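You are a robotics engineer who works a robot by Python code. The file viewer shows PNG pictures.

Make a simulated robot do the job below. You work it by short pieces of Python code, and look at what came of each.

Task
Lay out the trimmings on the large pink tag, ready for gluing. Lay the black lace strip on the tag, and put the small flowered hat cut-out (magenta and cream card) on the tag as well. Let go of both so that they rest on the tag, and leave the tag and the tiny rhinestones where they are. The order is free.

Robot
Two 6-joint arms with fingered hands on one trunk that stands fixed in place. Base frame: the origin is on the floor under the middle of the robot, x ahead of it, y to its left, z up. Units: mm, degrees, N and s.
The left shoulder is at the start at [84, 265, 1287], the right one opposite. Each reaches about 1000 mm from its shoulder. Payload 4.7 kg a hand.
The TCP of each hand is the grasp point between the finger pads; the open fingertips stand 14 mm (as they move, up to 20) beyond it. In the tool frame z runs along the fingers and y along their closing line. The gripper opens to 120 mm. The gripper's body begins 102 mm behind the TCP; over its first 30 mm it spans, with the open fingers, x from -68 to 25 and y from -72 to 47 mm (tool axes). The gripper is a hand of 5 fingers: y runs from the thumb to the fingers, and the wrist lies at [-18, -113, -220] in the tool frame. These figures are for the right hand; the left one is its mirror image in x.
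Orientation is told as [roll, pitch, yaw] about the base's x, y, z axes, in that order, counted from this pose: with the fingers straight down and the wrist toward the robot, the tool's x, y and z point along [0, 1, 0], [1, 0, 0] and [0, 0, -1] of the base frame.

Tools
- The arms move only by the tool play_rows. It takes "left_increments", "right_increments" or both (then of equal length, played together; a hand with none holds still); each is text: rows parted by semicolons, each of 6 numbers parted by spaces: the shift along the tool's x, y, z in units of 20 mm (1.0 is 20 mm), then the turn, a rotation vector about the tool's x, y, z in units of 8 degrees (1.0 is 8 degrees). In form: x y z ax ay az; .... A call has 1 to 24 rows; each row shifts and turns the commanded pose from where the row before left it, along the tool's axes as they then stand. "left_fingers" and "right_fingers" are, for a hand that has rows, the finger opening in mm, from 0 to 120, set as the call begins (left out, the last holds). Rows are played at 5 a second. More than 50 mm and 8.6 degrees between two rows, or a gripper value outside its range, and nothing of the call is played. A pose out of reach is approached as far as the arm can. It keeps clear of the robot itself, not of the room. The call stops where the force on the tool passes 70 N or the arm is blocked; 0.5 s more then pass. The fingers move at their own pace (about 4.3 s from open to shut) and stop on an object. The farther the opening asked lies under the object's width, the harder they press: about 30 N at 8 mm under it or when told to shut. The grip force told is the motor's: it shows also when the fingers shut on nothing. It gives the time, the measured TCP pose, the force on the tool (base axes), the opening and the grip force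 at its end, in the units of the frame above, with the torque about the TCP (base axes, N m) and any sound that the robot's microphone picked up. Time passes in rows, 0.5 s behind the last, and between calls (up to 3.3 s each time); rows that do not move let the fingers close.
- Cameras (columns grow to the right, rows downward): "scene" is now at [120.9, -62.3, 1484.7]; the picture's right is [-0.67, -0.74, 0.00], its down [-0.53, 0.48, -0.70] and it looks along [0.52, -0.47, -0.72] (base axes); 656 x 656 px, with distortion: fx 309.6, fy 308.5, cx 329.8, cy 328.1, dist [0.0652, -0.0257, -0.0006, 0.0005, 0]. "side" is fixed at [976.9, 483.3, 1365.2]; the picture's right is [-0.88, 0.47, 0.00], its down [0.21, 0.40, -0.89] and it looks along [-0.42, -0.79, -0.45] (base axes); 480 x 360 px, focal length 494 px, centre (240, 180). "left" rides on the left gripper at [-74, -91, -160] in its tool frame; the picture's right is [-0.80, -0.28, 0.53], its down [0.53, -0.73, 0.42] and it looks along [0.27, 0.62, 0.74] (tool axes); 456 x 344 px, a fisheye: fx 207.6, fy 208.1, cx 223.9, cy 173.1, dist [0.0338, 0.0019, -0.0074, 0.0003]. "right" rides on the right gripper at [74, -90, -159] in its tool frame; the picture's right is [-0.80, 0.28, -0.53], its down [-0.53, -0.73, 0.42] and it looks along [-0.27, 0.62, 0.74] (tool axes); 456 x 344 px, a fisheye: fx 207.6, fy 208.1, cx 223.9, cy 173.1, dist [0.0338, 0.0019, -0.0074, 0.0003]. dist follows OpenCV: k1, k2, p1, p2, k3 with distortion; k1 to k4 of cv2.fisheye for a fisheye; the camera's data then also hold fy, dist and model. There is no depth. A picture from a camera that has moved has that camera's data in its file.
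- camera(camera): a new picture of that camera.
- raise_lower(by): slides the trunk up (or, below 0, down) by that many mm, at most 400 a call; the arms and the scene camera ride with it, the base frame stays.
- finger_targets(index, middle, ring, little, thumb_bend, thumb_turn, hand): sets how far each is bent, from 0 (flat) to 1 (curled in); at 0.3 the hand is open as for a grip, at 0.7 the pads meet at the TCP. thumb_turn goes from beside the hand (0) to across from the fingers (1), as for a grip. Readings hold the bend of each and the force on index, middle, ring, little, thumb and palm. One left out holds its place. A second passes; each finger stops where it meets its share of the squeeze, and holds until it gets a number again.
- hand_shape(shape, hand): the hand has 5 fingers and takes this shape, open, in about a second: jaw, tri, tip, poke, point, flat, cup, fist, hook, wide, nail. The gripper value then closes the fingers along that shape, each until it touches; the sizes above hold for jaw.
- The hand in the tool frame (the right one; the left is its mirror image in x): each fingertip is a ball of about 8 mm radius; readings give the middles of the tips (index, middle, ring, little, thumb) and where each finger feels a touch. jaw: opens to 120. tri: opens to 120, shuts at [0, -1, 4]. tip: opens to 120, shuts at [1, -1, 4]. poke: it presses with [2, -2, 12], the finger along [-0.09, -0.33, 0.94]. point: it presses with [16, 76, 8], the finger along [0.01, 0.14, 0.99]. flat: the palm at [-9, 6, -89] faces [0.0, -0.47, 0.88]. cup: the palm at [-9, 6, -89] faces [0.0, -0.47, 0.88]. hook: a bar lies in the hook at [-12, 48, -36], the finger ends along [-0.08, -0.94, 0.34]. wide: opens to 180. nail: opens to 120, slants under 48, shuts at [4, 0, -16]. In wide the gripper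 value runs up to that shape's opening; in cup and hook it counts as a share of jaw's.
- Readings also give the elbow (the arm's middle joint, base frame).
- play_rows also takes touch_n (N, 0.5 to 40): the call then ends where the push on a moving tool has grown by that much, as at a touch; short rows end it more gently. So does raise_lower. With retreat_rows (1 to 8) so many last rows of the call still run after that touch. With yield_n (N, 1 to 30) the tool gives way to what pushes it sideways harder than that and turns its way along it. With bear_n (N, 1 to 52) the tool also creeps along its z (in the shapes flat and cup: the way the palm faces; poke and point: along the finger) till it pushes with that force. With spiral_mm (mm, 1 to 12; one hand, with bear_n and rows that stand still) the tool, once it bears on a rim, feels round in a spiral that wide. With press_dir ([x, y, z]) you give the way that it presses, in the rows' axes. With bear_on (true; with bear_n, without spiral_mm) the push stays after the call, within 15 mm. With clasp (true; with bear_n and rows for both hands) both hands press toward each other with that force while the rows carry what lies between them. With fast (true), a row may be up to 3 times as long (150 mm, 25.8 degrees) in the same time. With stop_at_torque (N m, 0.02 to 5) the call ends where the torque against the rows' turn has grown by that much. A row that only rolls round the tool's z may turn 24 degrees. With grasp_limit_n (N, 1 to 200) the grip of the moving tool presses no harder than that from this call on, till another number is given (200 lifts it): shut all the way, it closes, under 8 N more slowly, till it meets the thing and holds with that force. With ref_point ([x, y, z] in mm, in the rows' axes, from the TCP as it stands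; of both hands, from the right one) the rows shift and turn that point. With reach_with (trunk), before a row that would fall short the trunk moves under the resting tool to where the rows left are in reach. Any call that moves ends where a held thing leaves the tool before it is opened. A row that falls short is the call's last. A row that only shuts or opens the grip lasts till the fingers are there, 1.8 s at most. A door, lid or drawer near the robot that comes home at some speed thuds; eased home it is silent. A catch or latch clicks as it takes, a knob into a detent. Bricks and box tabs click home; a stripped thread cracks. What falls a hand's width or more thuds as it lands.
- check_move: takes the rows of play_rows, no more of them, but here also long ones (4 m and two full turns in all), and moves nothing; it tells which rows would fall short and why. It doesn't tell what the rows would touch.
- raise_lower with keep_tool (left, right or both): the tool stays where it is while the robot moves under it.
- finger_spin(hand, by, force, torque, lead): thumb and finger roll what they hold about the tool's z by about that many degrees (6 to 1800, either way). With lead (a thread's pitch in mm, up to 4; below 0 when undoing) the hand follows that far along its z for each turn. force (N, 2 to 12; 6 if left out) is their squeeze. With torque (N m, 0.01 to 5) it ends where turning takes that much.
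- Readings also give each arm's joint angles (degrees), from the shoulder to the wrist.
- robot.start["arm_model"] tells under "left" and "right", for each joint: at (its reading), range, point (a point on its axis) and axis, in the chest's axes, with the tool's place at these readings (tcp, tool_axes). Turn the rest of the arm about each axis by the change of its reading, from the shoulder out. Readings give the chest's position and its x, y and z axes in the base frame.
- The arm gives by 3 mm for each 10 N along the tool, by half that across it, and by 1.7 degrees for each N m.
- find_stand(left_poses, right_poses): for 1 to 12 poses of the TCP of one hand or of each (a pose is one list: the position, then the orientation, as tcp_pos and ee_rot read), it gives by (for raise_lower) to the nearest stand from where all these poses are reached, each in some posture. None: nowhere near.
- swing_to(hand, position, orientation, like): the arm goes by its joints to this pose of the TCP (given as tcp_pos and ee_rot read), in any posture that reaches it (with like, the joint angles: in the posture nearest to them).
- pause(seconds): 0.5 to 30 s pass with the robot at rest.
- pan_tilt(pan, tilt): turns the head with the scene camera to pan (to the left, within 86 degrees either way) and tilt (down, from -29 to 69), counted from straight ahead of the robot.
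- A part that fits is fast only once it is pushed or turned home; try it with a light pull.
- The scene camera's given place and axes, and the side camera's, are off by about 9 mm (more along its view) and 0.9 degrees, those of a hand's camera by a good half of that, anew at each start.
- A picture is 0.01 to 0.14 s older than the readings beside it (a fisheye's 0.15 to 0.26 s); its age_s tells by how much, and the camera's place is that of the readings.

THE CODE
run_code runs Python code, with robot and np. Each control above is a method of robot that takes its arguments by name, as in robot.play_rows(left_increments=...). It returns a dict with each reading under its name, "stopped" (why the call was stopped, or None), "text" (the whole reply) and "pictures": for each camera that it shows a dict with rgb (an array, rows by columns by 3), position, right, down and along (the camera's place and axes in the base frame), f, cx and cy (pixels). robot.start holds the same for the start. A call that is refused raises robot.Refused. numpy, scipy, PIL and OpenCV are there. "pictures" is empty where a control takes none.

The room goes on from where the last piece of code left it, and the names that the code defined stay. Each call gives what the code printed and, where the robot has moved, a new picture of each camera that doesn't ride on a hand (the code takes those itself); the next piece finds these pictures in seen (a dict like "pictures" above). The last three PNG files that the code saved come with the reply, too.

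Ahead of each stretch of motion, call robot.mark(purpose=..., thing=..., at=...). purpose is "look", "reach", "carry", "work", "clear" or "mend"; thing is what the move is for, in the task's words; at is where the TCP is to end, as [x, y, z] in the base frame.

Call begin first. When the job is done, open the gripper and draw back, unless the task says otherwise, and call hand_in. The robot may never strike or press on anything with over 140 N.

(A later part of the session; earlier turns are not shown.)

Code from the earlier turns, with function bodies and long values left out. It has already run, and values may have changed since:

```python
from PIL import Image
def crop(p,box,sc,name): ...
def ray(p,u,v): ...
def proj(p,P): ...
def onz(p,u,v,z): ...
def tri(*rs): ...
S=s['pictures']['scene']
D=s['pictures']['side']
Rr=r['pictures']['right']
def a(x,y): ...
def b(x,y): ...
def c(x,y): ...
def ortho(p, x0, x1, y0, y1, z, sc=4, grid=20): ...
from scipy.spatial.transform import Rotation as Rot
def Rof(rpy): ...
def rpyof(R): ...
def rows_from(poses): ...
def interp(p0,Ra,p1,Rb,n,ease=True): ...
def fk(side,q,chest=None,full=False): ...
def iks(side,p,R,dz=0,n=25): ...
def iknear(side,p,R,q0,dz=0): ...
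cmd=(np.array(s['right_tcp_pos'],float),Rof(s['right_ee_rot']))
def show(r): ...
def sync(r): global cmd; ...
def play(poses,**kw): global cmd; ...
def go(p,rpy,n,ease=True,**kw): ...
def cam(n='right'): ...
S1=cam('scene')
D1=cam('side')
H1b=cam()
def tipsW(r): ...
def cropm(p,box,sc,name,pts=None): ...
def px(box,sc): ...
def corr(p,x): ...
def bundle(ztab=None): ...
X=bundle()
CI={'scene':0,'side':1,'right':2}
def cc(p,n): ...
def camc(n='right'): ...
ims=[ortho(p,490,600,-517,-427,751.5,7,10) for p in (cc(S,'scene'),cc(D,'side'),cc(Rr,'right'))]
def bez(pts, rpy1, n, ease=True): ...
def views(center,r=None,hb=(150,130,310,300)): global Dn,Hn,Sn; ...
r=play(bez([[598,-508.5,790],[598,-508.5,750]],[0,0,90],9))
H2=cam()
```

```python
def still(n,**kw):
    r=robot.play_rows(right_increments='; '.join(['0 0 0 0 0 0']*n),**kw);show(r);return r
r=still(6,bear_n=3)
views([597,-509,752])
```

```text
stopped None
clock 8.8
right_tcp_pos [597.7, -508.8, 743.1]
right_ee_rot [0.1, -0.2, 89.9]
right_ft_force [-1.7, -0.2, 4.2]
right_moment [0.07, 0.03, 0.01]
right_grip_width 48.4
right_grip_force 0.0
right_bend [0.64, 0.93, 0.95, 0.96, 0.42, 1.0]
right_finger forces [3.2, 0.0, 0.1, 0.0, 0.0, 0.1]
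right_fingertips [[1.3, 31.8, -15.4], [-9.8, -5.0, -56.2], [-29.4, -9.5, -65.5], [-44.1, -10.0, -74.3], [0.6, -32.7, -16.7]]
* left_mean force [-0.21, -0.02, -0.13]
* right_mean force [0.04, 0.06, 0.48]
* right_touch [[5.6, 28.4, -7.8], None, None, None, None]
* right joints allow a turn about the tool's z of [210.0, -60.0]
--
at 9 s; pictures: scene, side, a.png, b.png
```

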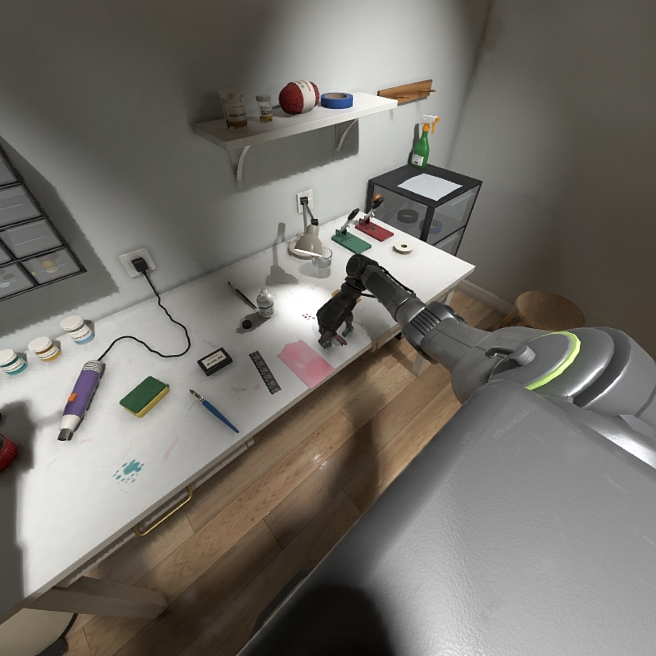

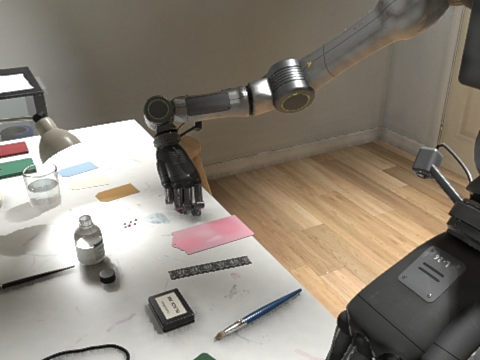

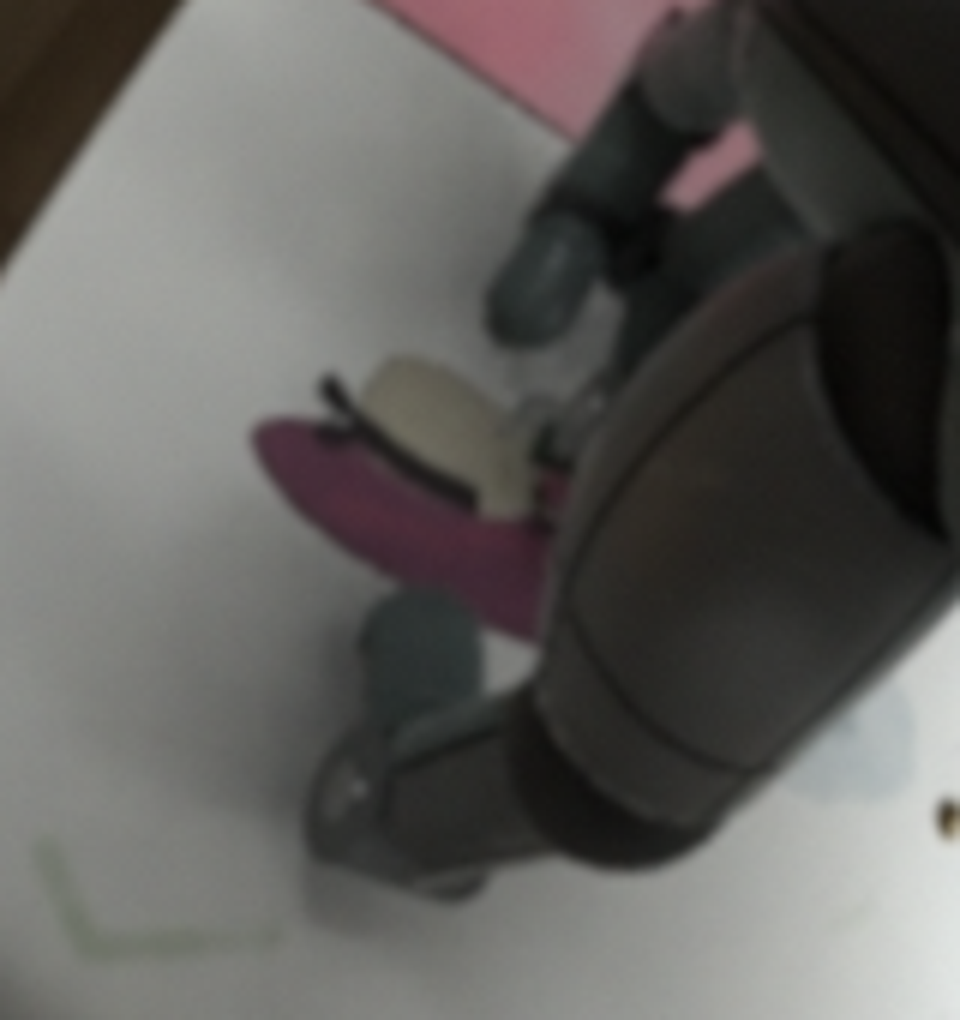

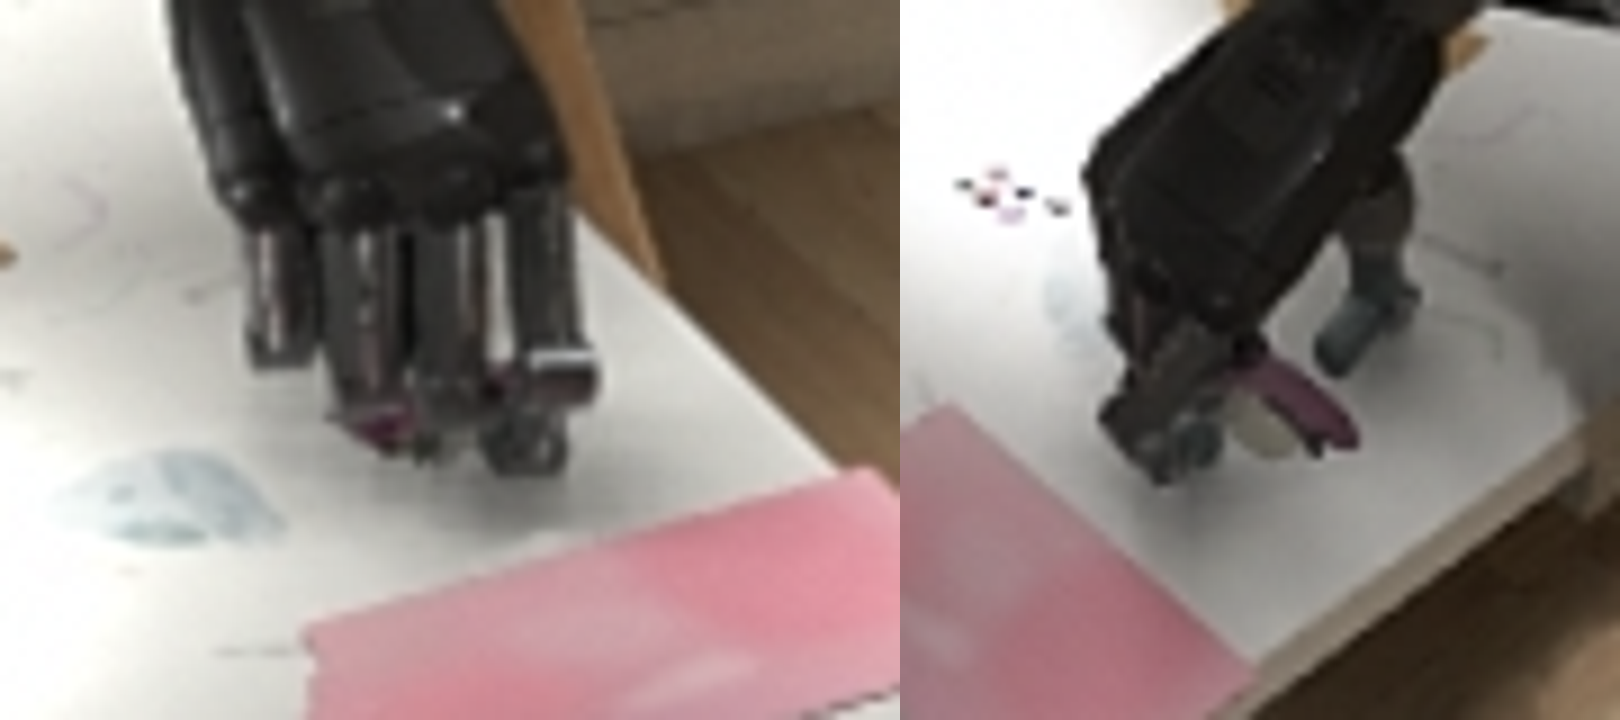

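```python
r=robot.play_rows(right_increments='0 0 0 -0.06 0 0; 0 0 0 -0.06 0 0; 0 0 0 0 0 0',bear_n=3,ref_point=[1,28,-8]);show(r)
```

```text
stopped None
clock 9.8
right_tcp_pos [598.0, -509.0, 743.6]
right_ee_rot [0.1, -1.3, 90.0]
right_ft_force [-1.9, -0.6, 3.1]
right_moment [0.12, 0.01, 0.04]
right_grip_width 48.5
right_grip_force 0.0
right_bend [0.63, 0.93, 0.95, 0.96, 0.42, 1.0]
right_finger forces [3.8, 0.0, 0.0, 0.1, 0.0, 0.0]
right_fingertips [[1.2, 32.1, -14.9], [-9.8, -5.0, -56.2], [-29.4, -9.5, -65.5], [-44.1, -10.0, -74.3], [1.1, -33.5, -16.9]]
* right_touch [[6.0, 28.7, -6.0], None, None, None, None]
* right joints allow a turn about the tool's z of [210.0, -60.0]
--
at 10 s; pictures: scene, side
```

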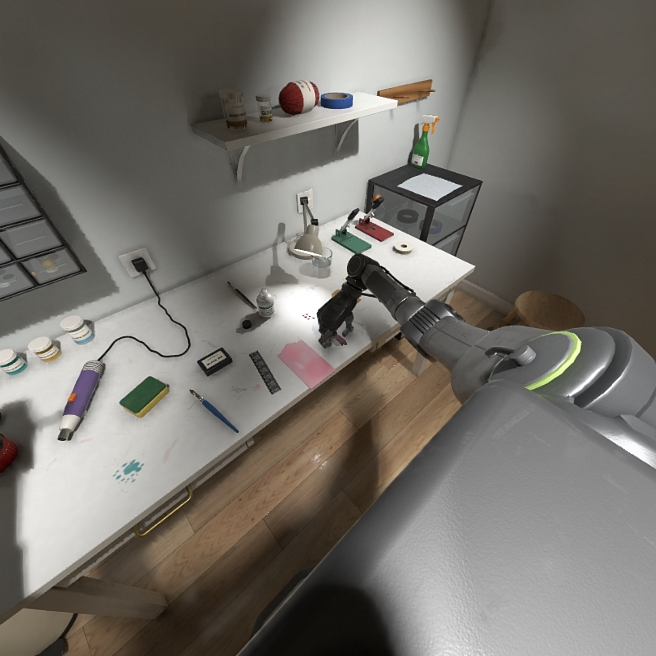

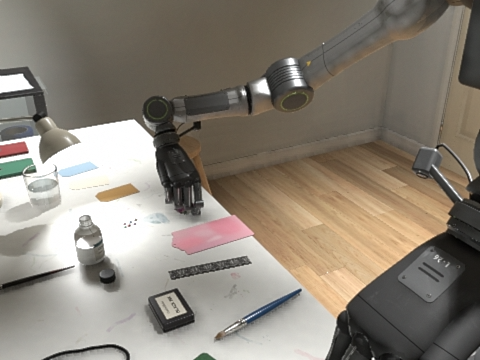

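```python
r=robot.play_rows(right_increments='0 0 0 -0.06 0 0; 0 0 0 -0.06 0 0; 0 0 0 0 0 0',bear_n=3.5,ref_point=[1,28,-8]);show(r)
```

```text
stopped None
clock 10.7
right_tcp_pos [598.2, -508.9, 743.4]
right_ee_rot [-0.1, -1.8, 89.9]
right_ft_force [-0.4, -0.7, 3.8]
right_moment [0.01, 0.02, 0.02]
right_grip_width 48.5
right_grip_force 0.1
right_bend [0.63, 0.93, 0.95, 0.96, 0.42, 1.0]
right_finger forces [2.5, 0.1, 0.1, 0.0, 1.0, 0.0]
right_fingertips [[1.2, 32.1, -14.9], [-9.8, -5.0, -56.2], [-29.4, -9.5, -65.5], [-44.1, -10.0, -74.3], [1.1, -33.5, -16.9]]
* right_touch [[4.8, 29.4, -5.1], None, None, None, [1.5, -33.4, -6.9]]
* right joints allow a turn about the tool's z of [210.0, -60.0]
--
at 11 s; pictures: scene, side
```

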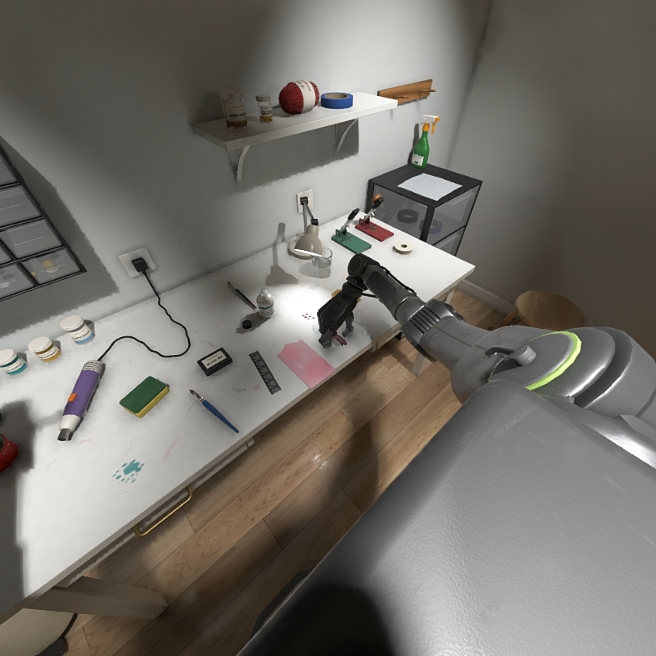

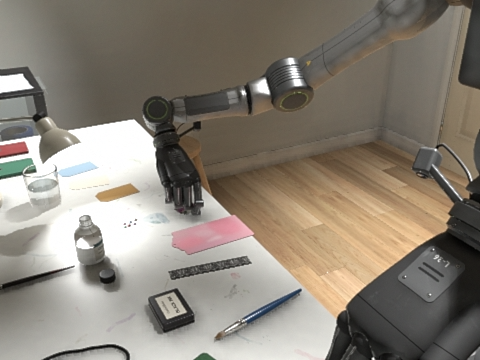

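```python
r=still(6,bear_n=3,grasp_limit_n=5,right_fingers=0)
views([597,-509,752])
```

```text
stopped None
clock 13.3
right_tcp_pos [597.7, -509.6, 743.3]
right_ee_rot [-0.1, -1.7, 90.0]
right_ft_force [-0.3, -0.8, 5.7]
right_moment [-0.02, 0.01, 0.02]
right_grip_width 17.3
right_grip_force 5.5
right_bend [0.74, 1.0, 1.0, 1.0, 0.48, 1.0]
right_finger forces [4.2, 0.0, 0.1, 0.0, 5.3, 0.1]
right_fingertips [[4.1, 14.3, -15.1], [-9.9, -3.2, -67.8], [-30.3, -6.4, -76.3], [-44.2, -7.7, -83.3], [1.4, -18.9, -16.5]]
* left_mean force [0.06, -0.03, 0.11]
* right_mean force [0.08, -0.74, 2.84]
* right_touch [[5.9, 8.8, -8.3], None, None, None, [2.1, -14.6, -8.4]]
* right joints allow a turn about the tool's z of [210.0, -60.0]
--
at 13 s; pictures: scene, side, a.png, b.png
```

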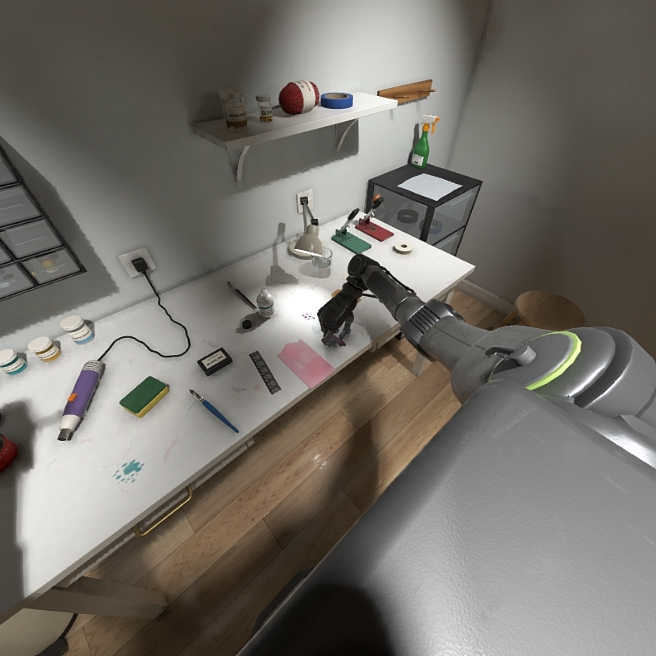

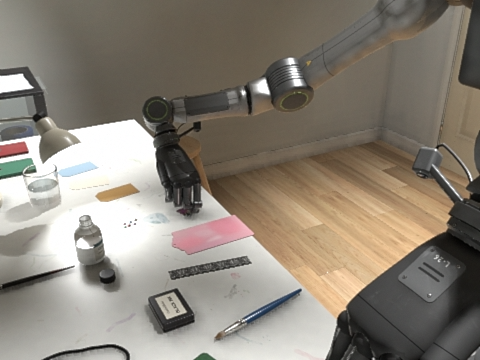

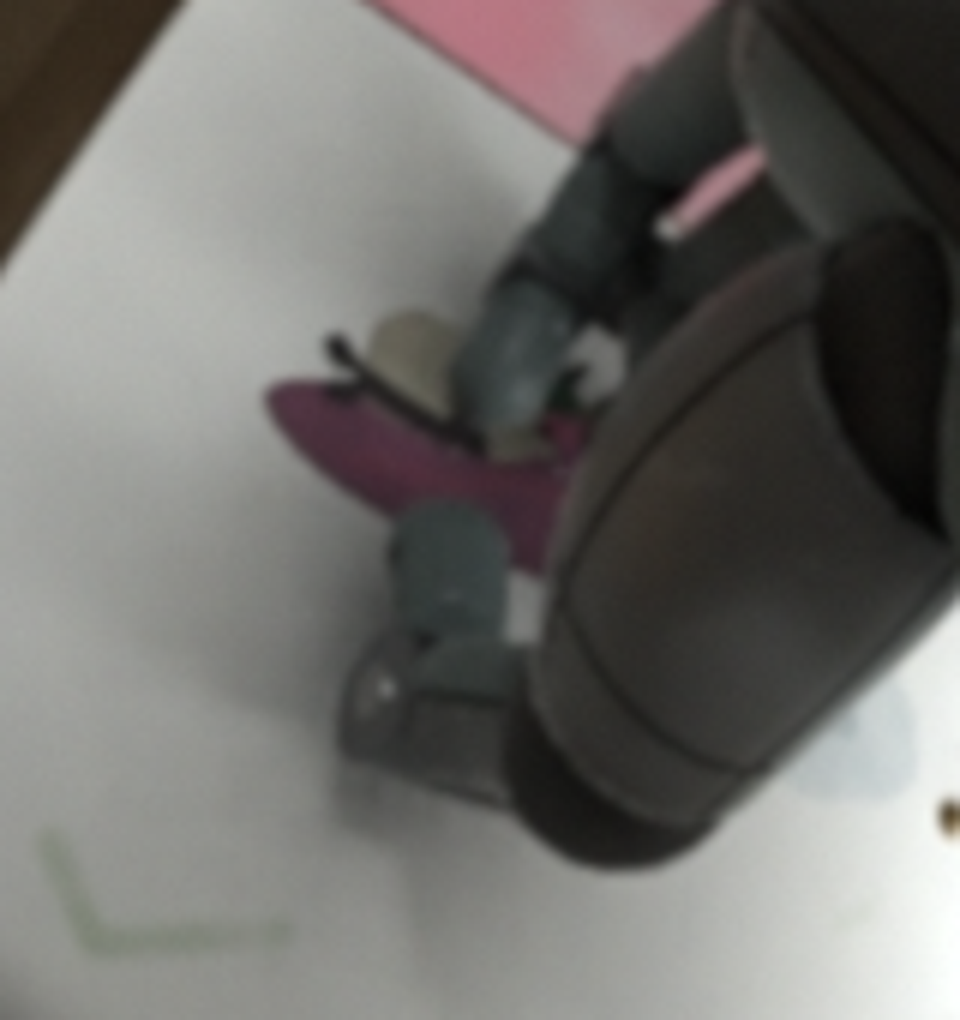

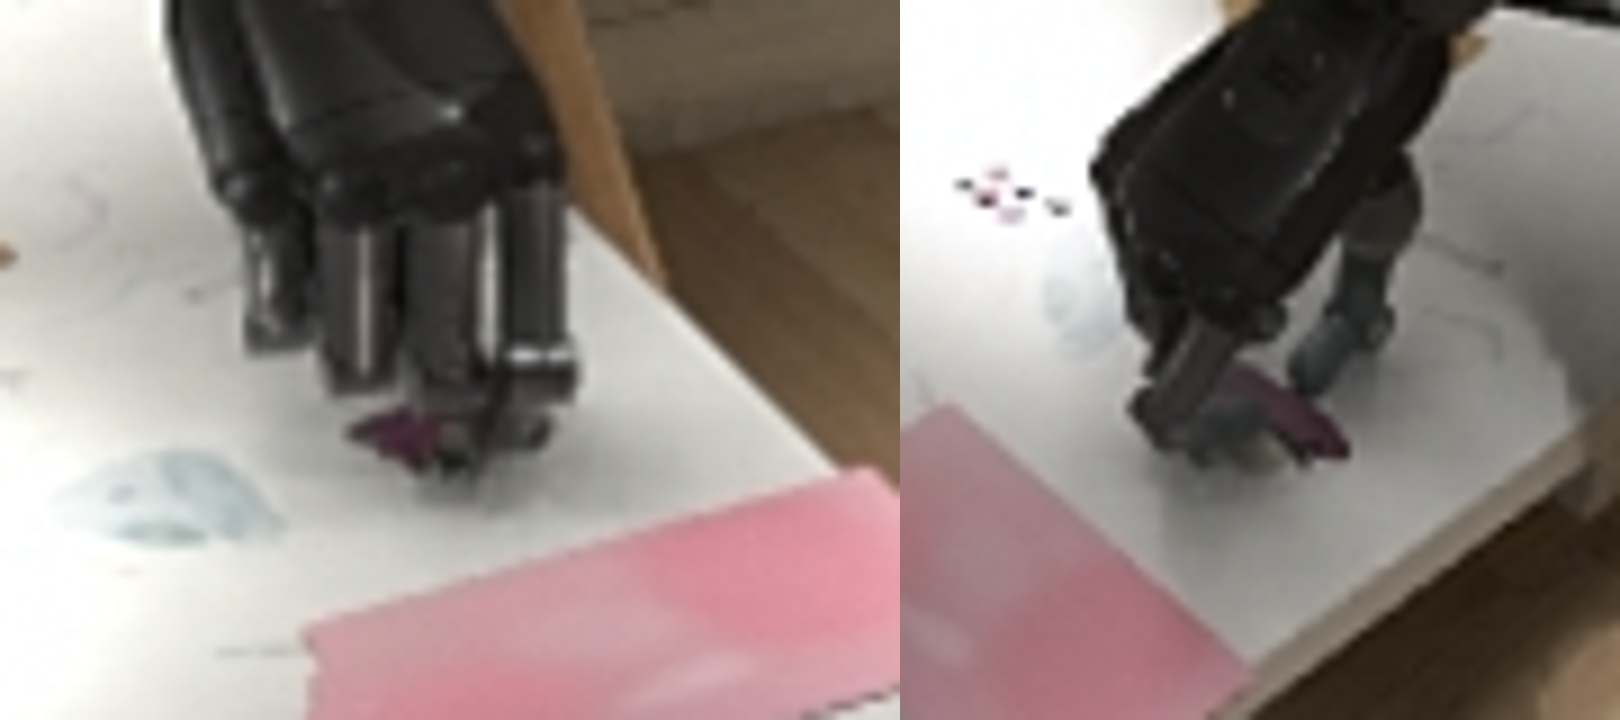

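```python
sync(r)
robot.mark(purpose='carry',thing='flowered hat cut-out',at=[590,-403,746])
r=go(cmd[0]+[0,0,16],rpyof(cmd[1]),3)
views([597,-509,752])
```

```text
stopped stopped in row 3 (right hand): the held thing left the tool; the commanded pose is now the measured one
clock 14.2
right_tcp_pos [597.1, -510.0, 753.7]
right_ee_rot [-0.1, -1.7, 89.9]
right_ft_force [0.2, 1.3, 0.2]
right_moment [-0.02, 0.02, 0.0]
right_grip_width 5.2
right_grip_force 0.1
right_bend [0.75, 0.94, 0.96, 0.97, 0.48, 1.0]
right_finger forces [0.0, 0.1, 0.0, 0.0, 0.0, 0.0]
right_fingertips [[4.3, 9.9, -13.7], [-9.6, -5.1, -57.4], [-31.0, -9.1, -67.1], [-42.6, -8.5, -75.5], [2.6, -12.8, -17.1]]
* right joints allow a turn about the tool's z of [200.0, -60.0]
* stopped in row 3 (right hand) the held thing left the tool; the commanded pose is now the measured one
--
at 14 s; pictures: scene, side, a.png, b.png
```

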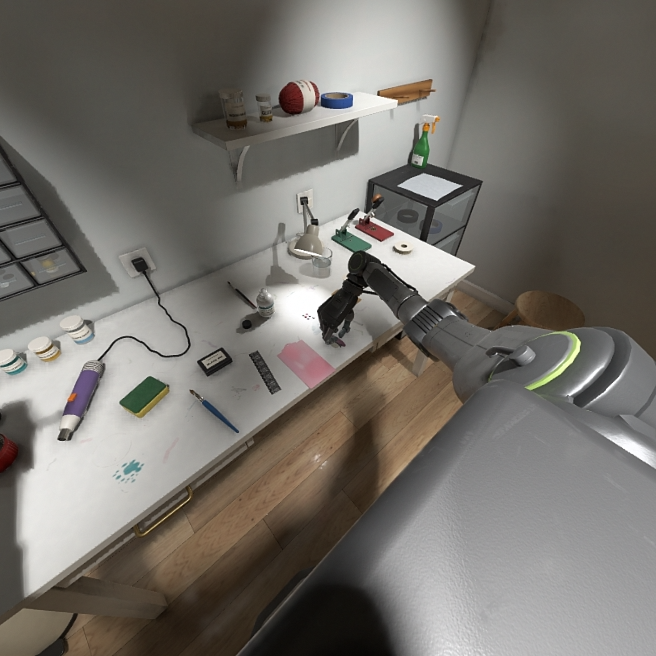

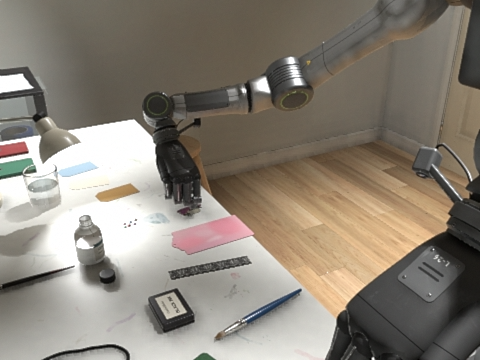

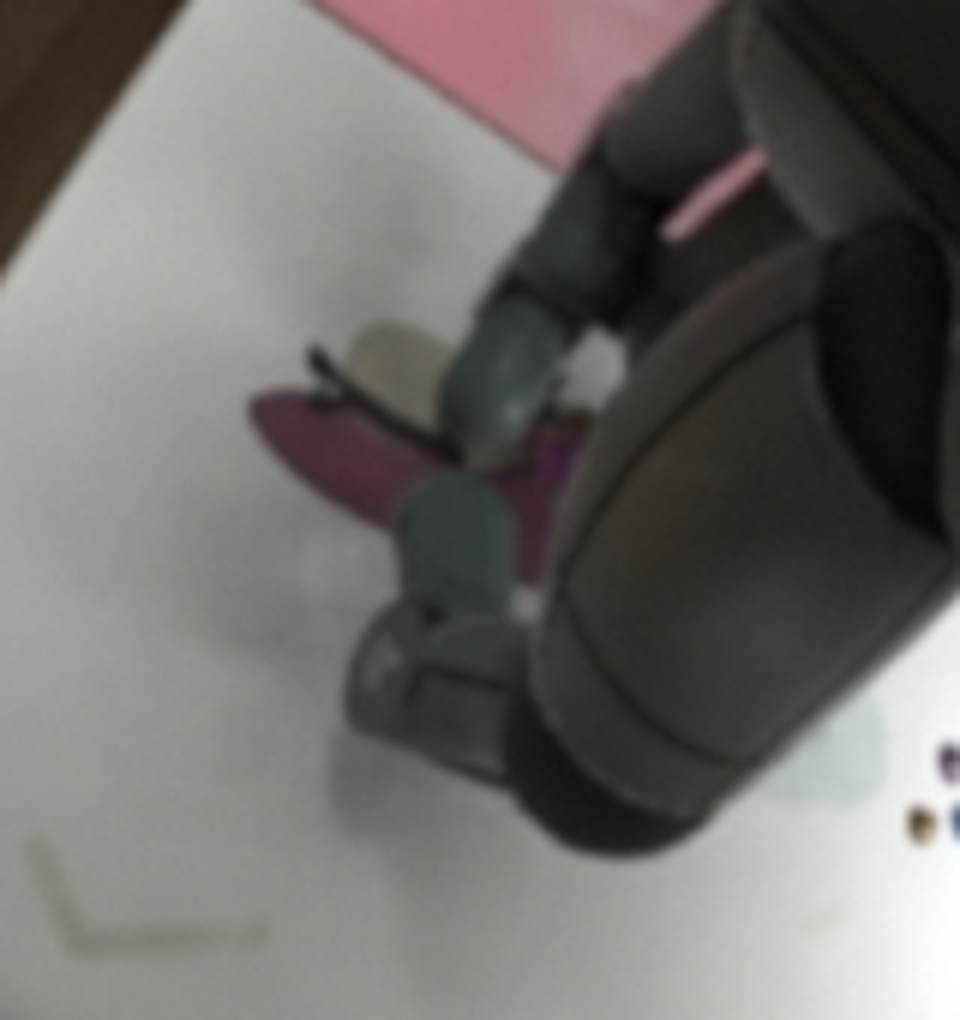

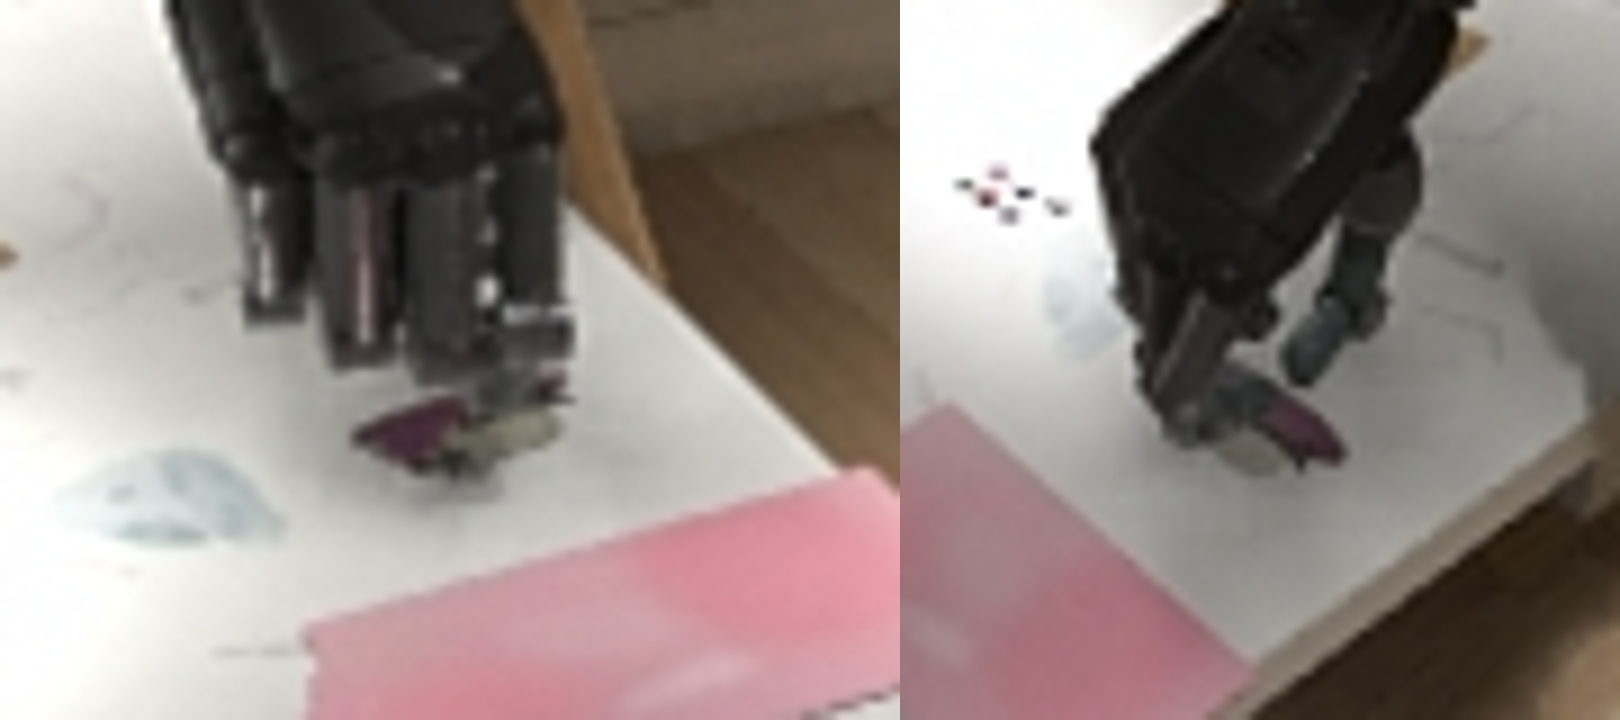

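```python
sync(r);H3=Hn
ims=[ortho(p,500,640,-545,-465,751.5,6,10) for p in (Sn,Dn,Hn)]
Image.fromarray(np.hstack(ims)).save('a.png')
crop(S,(220,300,440,480),5,'b.png')
crop(Rr,(0,20,300,260),4,'c.png')
q0=r['right_joint angles'];print(q0)
for yaw in (0,20,40):
  for pit in (-45,-60,-75,-90):
    q=q0;mx=0
    for p,R in interp([535,-500,760],Rof([0,-8,90]),[515,-514,751],Rof([0,pit,yaw]),10):
        qn,cst,el=iknear('right',p,R,q);mx=max(mx,np.abs(qn-q).max());q=qn
    print(yaw,pit,q,round(cst,1),el,round(mx))
```

```text
[30.0, 39.8, 0.0, 49.0, 73.5, -97.0, -105.6]
0 -45 [ -17.1   33.6    0.    93.7  164.    -5.3 -130.9] 27.1 [ -26.9 -500.8  935. ] 18
0 -60 [ -15.3   34.     0.    87.6  164.   -17.6 -132.2] 1312.2 [ -13.  -504.2  933.9] 15
0 -75 [ -11.4   33.8    0.    76.5  164.   -36.3 -136.8] 4259.3 [  15.7 -504.1  928.6] 15
0 -90 [  18.7   31.     0.     2.   164.  -108.1 -157.4] 5552.6 [ 240.3 -477.3  947.4] 51
20 -45 [ -13.    39.6    0.    81.2  148.4  -31.  -113.9] 0.0 [   7.3 -538.7  955.9] 11
20 -60 [  -9.4   36.2    0.    68.3  164.   -48.7 -131.3] 65.4 [  31.3 -519.2  937.2] 11
20 -75 [   3.    34.     0.    39.7  164.   -80.  -137.1] 993.5 [ 123.9 -505.4  929.6] 12
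20 -90 [  19.    31.6    0.     2.   164.  -110.3 -146.9] 1536.1 [ 242.  -481.2  950.7] 32
40 -45 [  -3.6   42.9    0.    64.4  140.8  -58.8 -110.6] 0.0 [  75.9 -558.5  967.6] 11
40 -60 [   1.9   38.7    0.    46.5  153.7  -76.4 -124.2] 0.0 [ 115.2 -534.   949.5] 11
40 -75 [  16.8   34.4    0.     9.8  158.6 -105.1 -134.6] 16.1 [ 224.3 -500.6  955.6] 11
40 -90 [  18.4   32.2    0.     4.6  164.  -112.  -136.4] 737.8 [ 237.4 -485.7  951.5] 19
at 14 s; pictures: a.png, b.png, c.png
```

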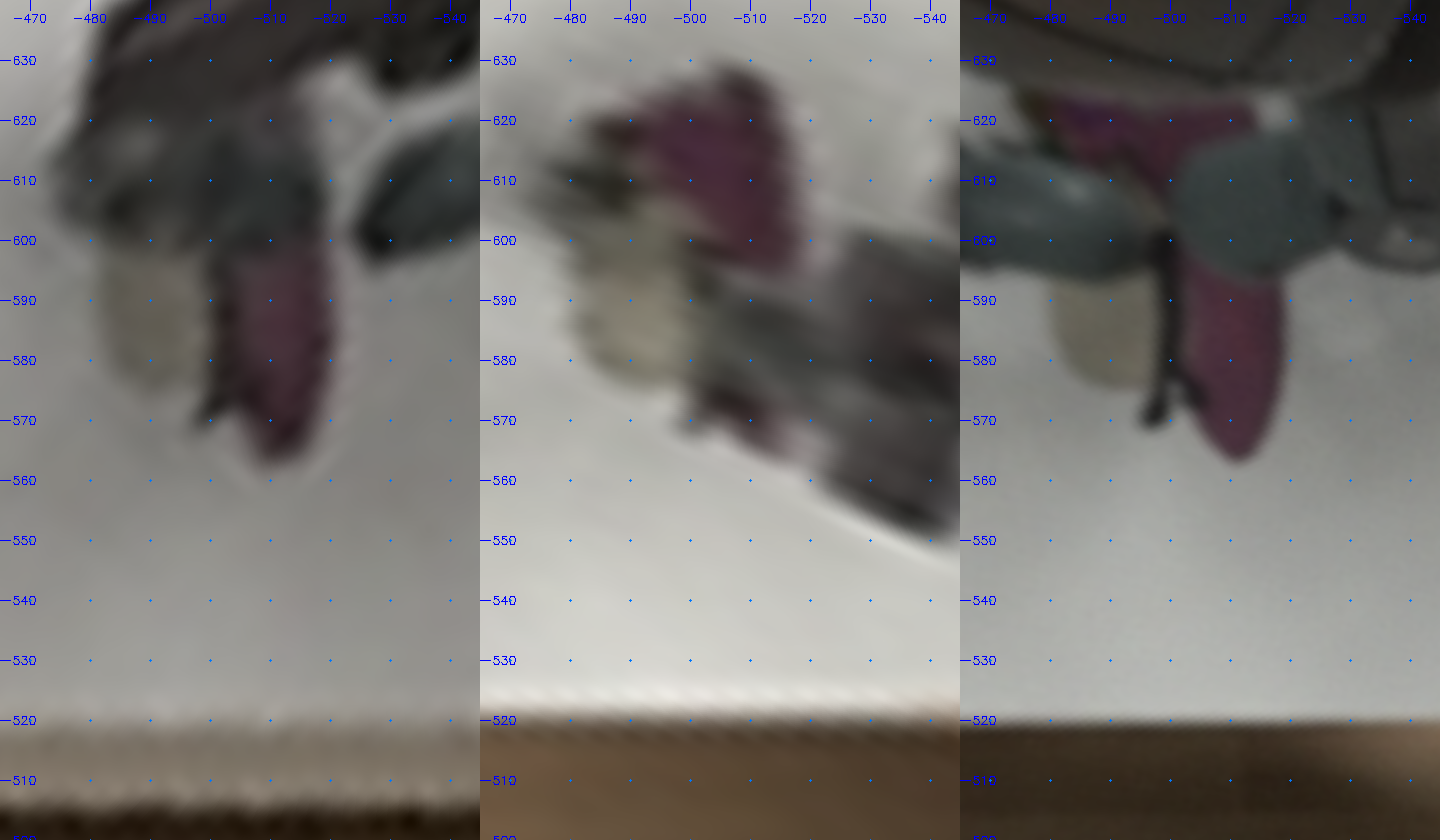

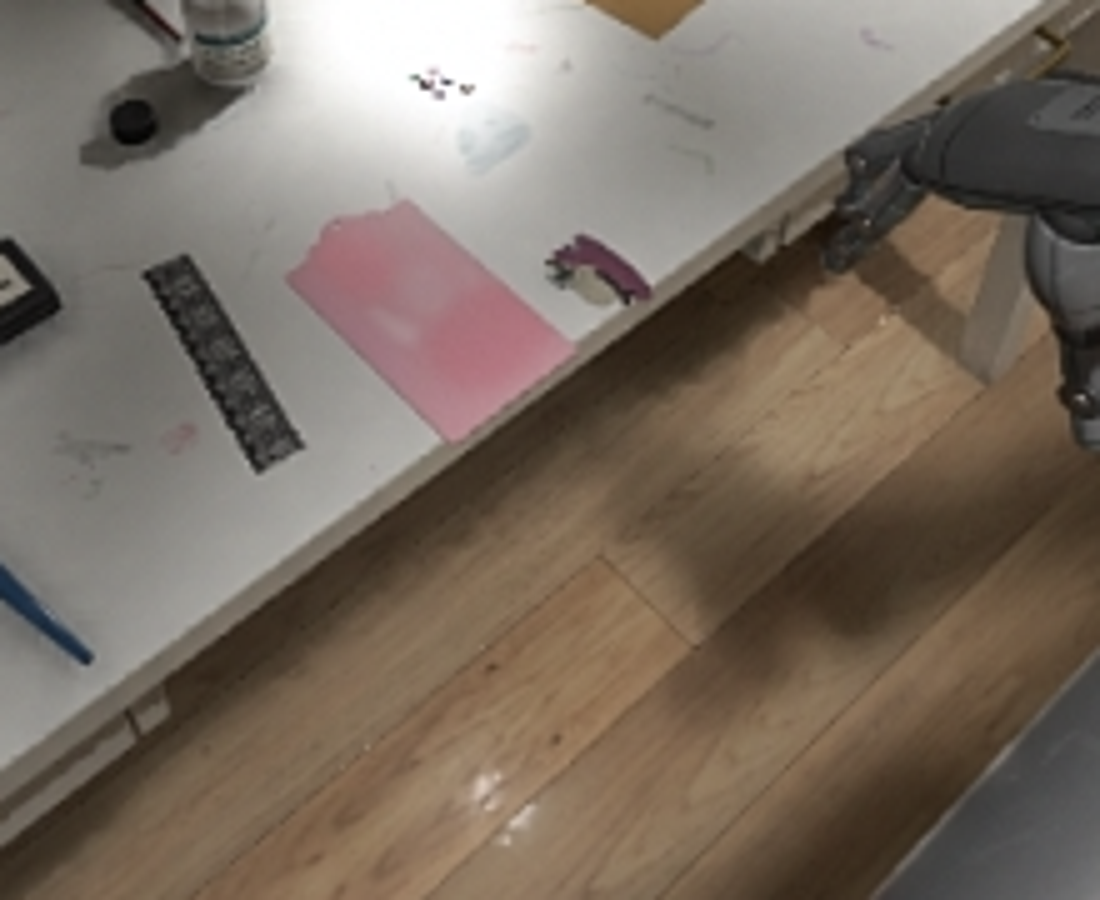

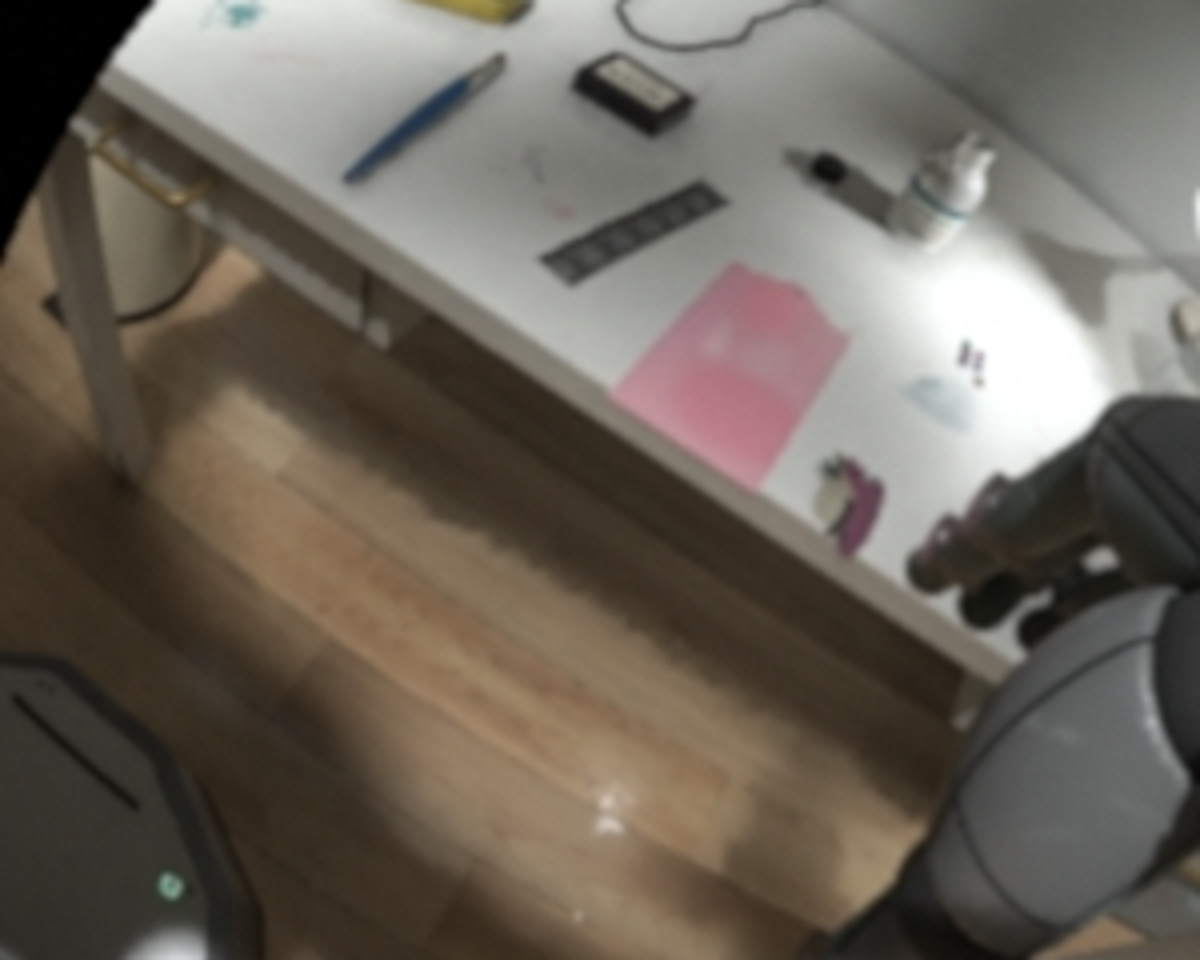

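```python
Rd=Rof([0,-14,90]);th=np.array([2.4,-12.8,-16.9])
pt=np.array([599,-510.5,751+10+3])-Rd@th
print(pt)
robot.mark(purpose='mend',thing='flowered hat cut-out',at=[float(v) for v in pt-[0,0,3]])
r=go(pt,[0,-14,90],3)
down=[float(v) for v in Rd.T@np.array([0,0,-1.])]
r=still(5,bear_n=2,press_dir=down)
print(tipsW(r)[[0,4]])
views([597,-509,752])
```

```text
[ 601.4 -494.   750.7]
stopped None
clock 15.6
right_tcp_pos [601.7, -495.1, 750.5]
right_ee_rot [0.2, -14.0, 90.0]
right_ft_force [-0.1, 0.3, 0.5]
right_moment [0.01, -0.03, -0.01]
right_grip_width 0.1
right_grip_force 2.7
right_bend [0.76, 0.97, 0.98, 0.99, 0.52, 1.0]
right_finger forces [0.0, 0.1, 0.0, 0.0, 0.0, 0.0]
right_fingertips [[5.1, 5.4, -14.4], [-9.6, -4.0, -63.4], [-28.6, -8.6, -72.1], [-43.8, -9.0, -79.2], [3.3, -9.8, -17.4]]
* right joints allow a turn about the tool's z of [200.0, 0.0]
--
stopped None
clock 16.8
right_tcp_pos [603.5, -493.9, 747.1]
right_ee_rot [0.1, -14.0, 90.1]
right_ft_force [0.9, -0.7, 0.3]
right_moment [0.0, 0.01, 0.01]
right_grip_width 0.1
right_grip_force 3.2
right_bend [0.76, 0.97, 0.99, 0.99, 0.52, 1.0]
right_finger forces [0.0, 0.0, 0.0, 0.0, 0.0, 0.1]
right_fingertips [[5.1, 5.4, -14.4], [-9.6, -4.0, -63.4], [-28.6, -8.6, -72.1], [-43.8, -9.0, -79.2], [3.3, -9.8, -17.4]]
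* left_mean force [-0.03, -0.24, -0.09]
* right_mean force [-0.07, -0.24, -0.14]
* right joints allow a turn about the tool's z of [200.0, 0.0]
--
[[ 598.4 -492.2  762.4]
 [ 600.3 -507.6  761.6]]
at 17 s; pictures: scene, side, a.png, b.png
```

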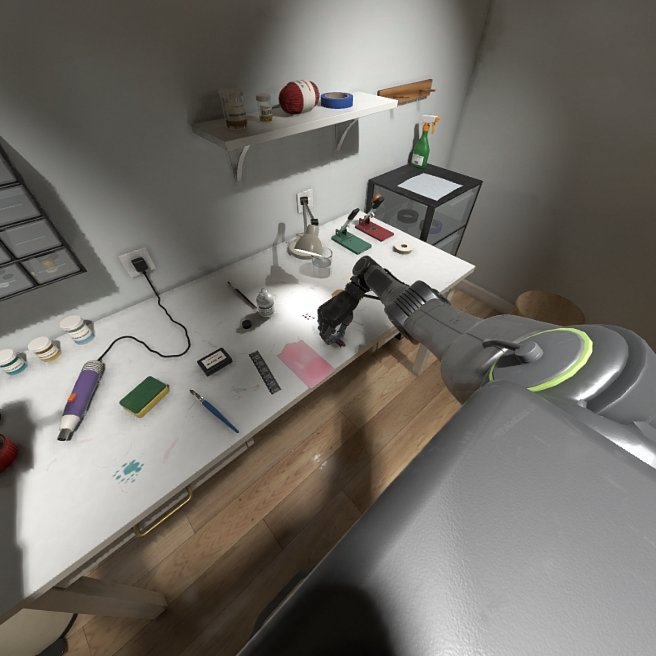

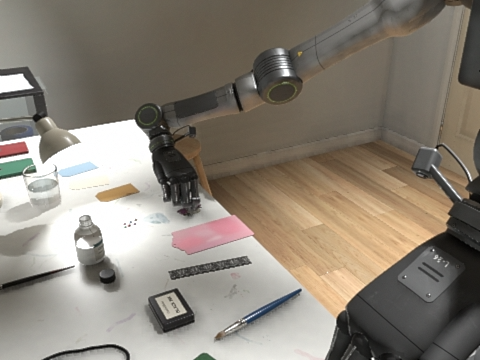

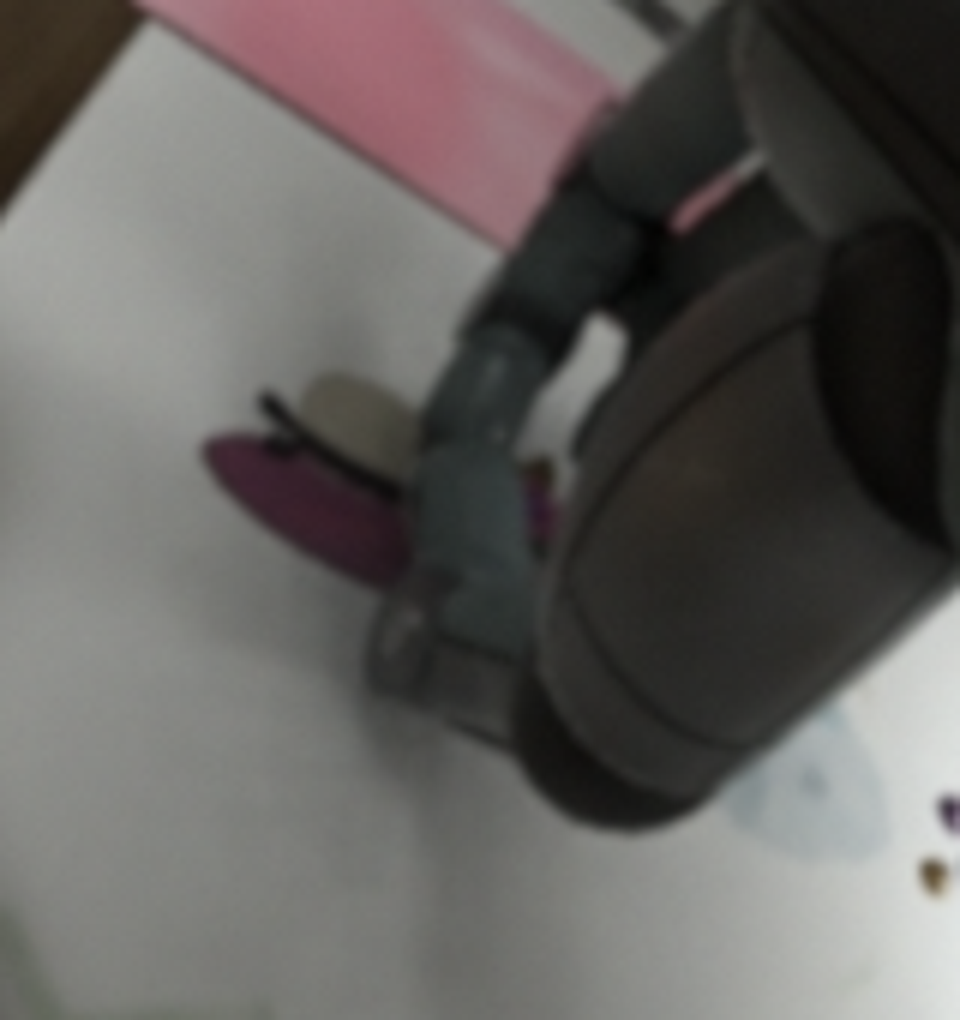

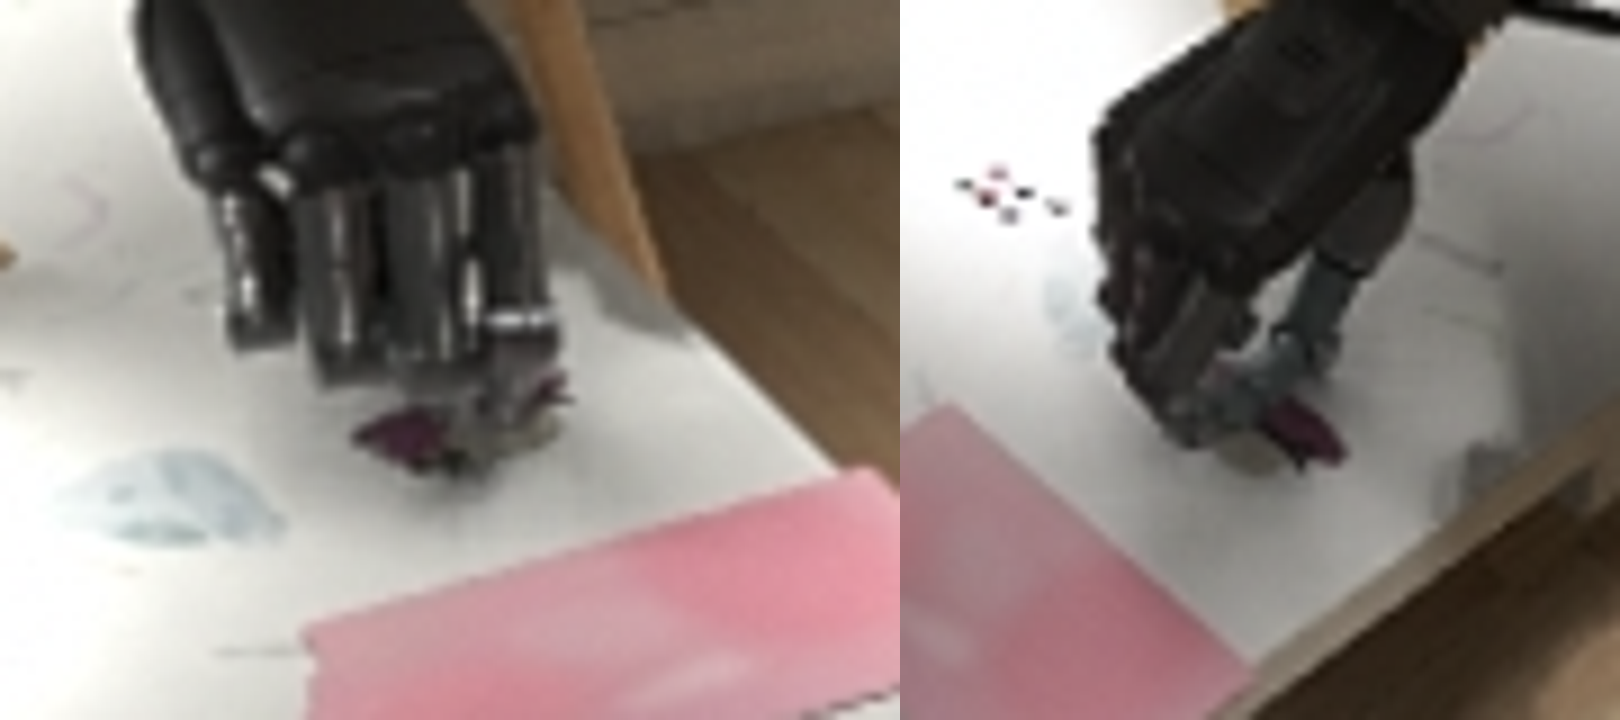

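```python
def rowsW(R,vecs): return '; '.join(' '.join('%.4f'%x for x in [*(R.T@np.array(v,float)/20),0,0,0]) for v in vecs)
r=still(4,bear_n=2.5,press_dir=down)
ff=r['right_finger forces']
if ff[0]+ff[4]>0.8:
    robot.mark(purpose='work',thing='flowered hat cut-out',at=[536,-494,745])
    r=robot.play_rows(right_increments=rowsW(Rd,[[-d_,0,0] for d_ in (3,6,8,8,8,7)]),bear_n=2.5,press_dir=down);show(r)
print(tipsW(r)[[0,4]])
views([570,-505,752])
Image.fromarray(np.hstack([ortho(p,490,640,-545,-465,751.5,6,10) for p in (Sn,Dn,Hn)])).save('c.png')
```

```text
stopped None
clock 17.8
right_tcp_pos [602.4, -495.3, 745.3]
right_ee_rot [0.1, -13.9, 90.1]
right_ft_force [0.1, 0.7, 2.6]
right_moment [-0.08, -0.02, -0.02]
right_grip_width 0.1
right_grip_force 3.1
right_bend [0.76, 0.97, 0.99, 0.99, 0.52, 1.0]
right_finger forces [0.1, 0.0, 0.1, 0.1, 2.9, 0.0]
right_fingertips [[5.1, 6.1, -15.2], [-9.6, -4.0, -63.4], [-28.6, -8.6, -72.1], [-43.8, -9.0, -79.2], [3.4, -9.0, -17.3]]
* left_mean force [-0.06, -0.01, 0.06]
* right_mean force [-0.04, 0.1, 1.39]
* right_touch [None, None, None, None, [-0.8, -36.2, -14.2]]
* right joints allow a turn about the tool's z of [200.0, 0.0]
--
stopped None
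clock 19.5
right_tcp_pos [561.8, -494.2, 744.9]
right_ee_rot [0.0, -13.9, 90.2]
right_ft_force [0.4, 1.1, 1.9]
right_moment [-0.08, -0.01, 0.01]
right_grip_width 0.1
right_grip_force 2.5
right_bend [0.76, 0.97, 0.99, 0.99, 0.52, 1.0]
right_finger forces [0.0, 0.0, 0.1, 0.0, 1.7, 0.1]
right_fingertips [[5.1, 6.1, -15.2], [-9.6, -4.0, -63.4], [-28.6, -8.6, -72.1], [-43.8, -9.0, -79.2], [2.1, -8.9, -17.5]]
* right_touch [None, None, None, None, [-0.9, -36.2, -13.3]]
* right joints allow a turn about the tool's z of [190.0, -40.0]
--
[[ 556.7 -491.9  761.1]
 [ 559.7 -507.1  759.7]]
at 20 s; pictures: scene, side, a.png, b.png, c.png
```

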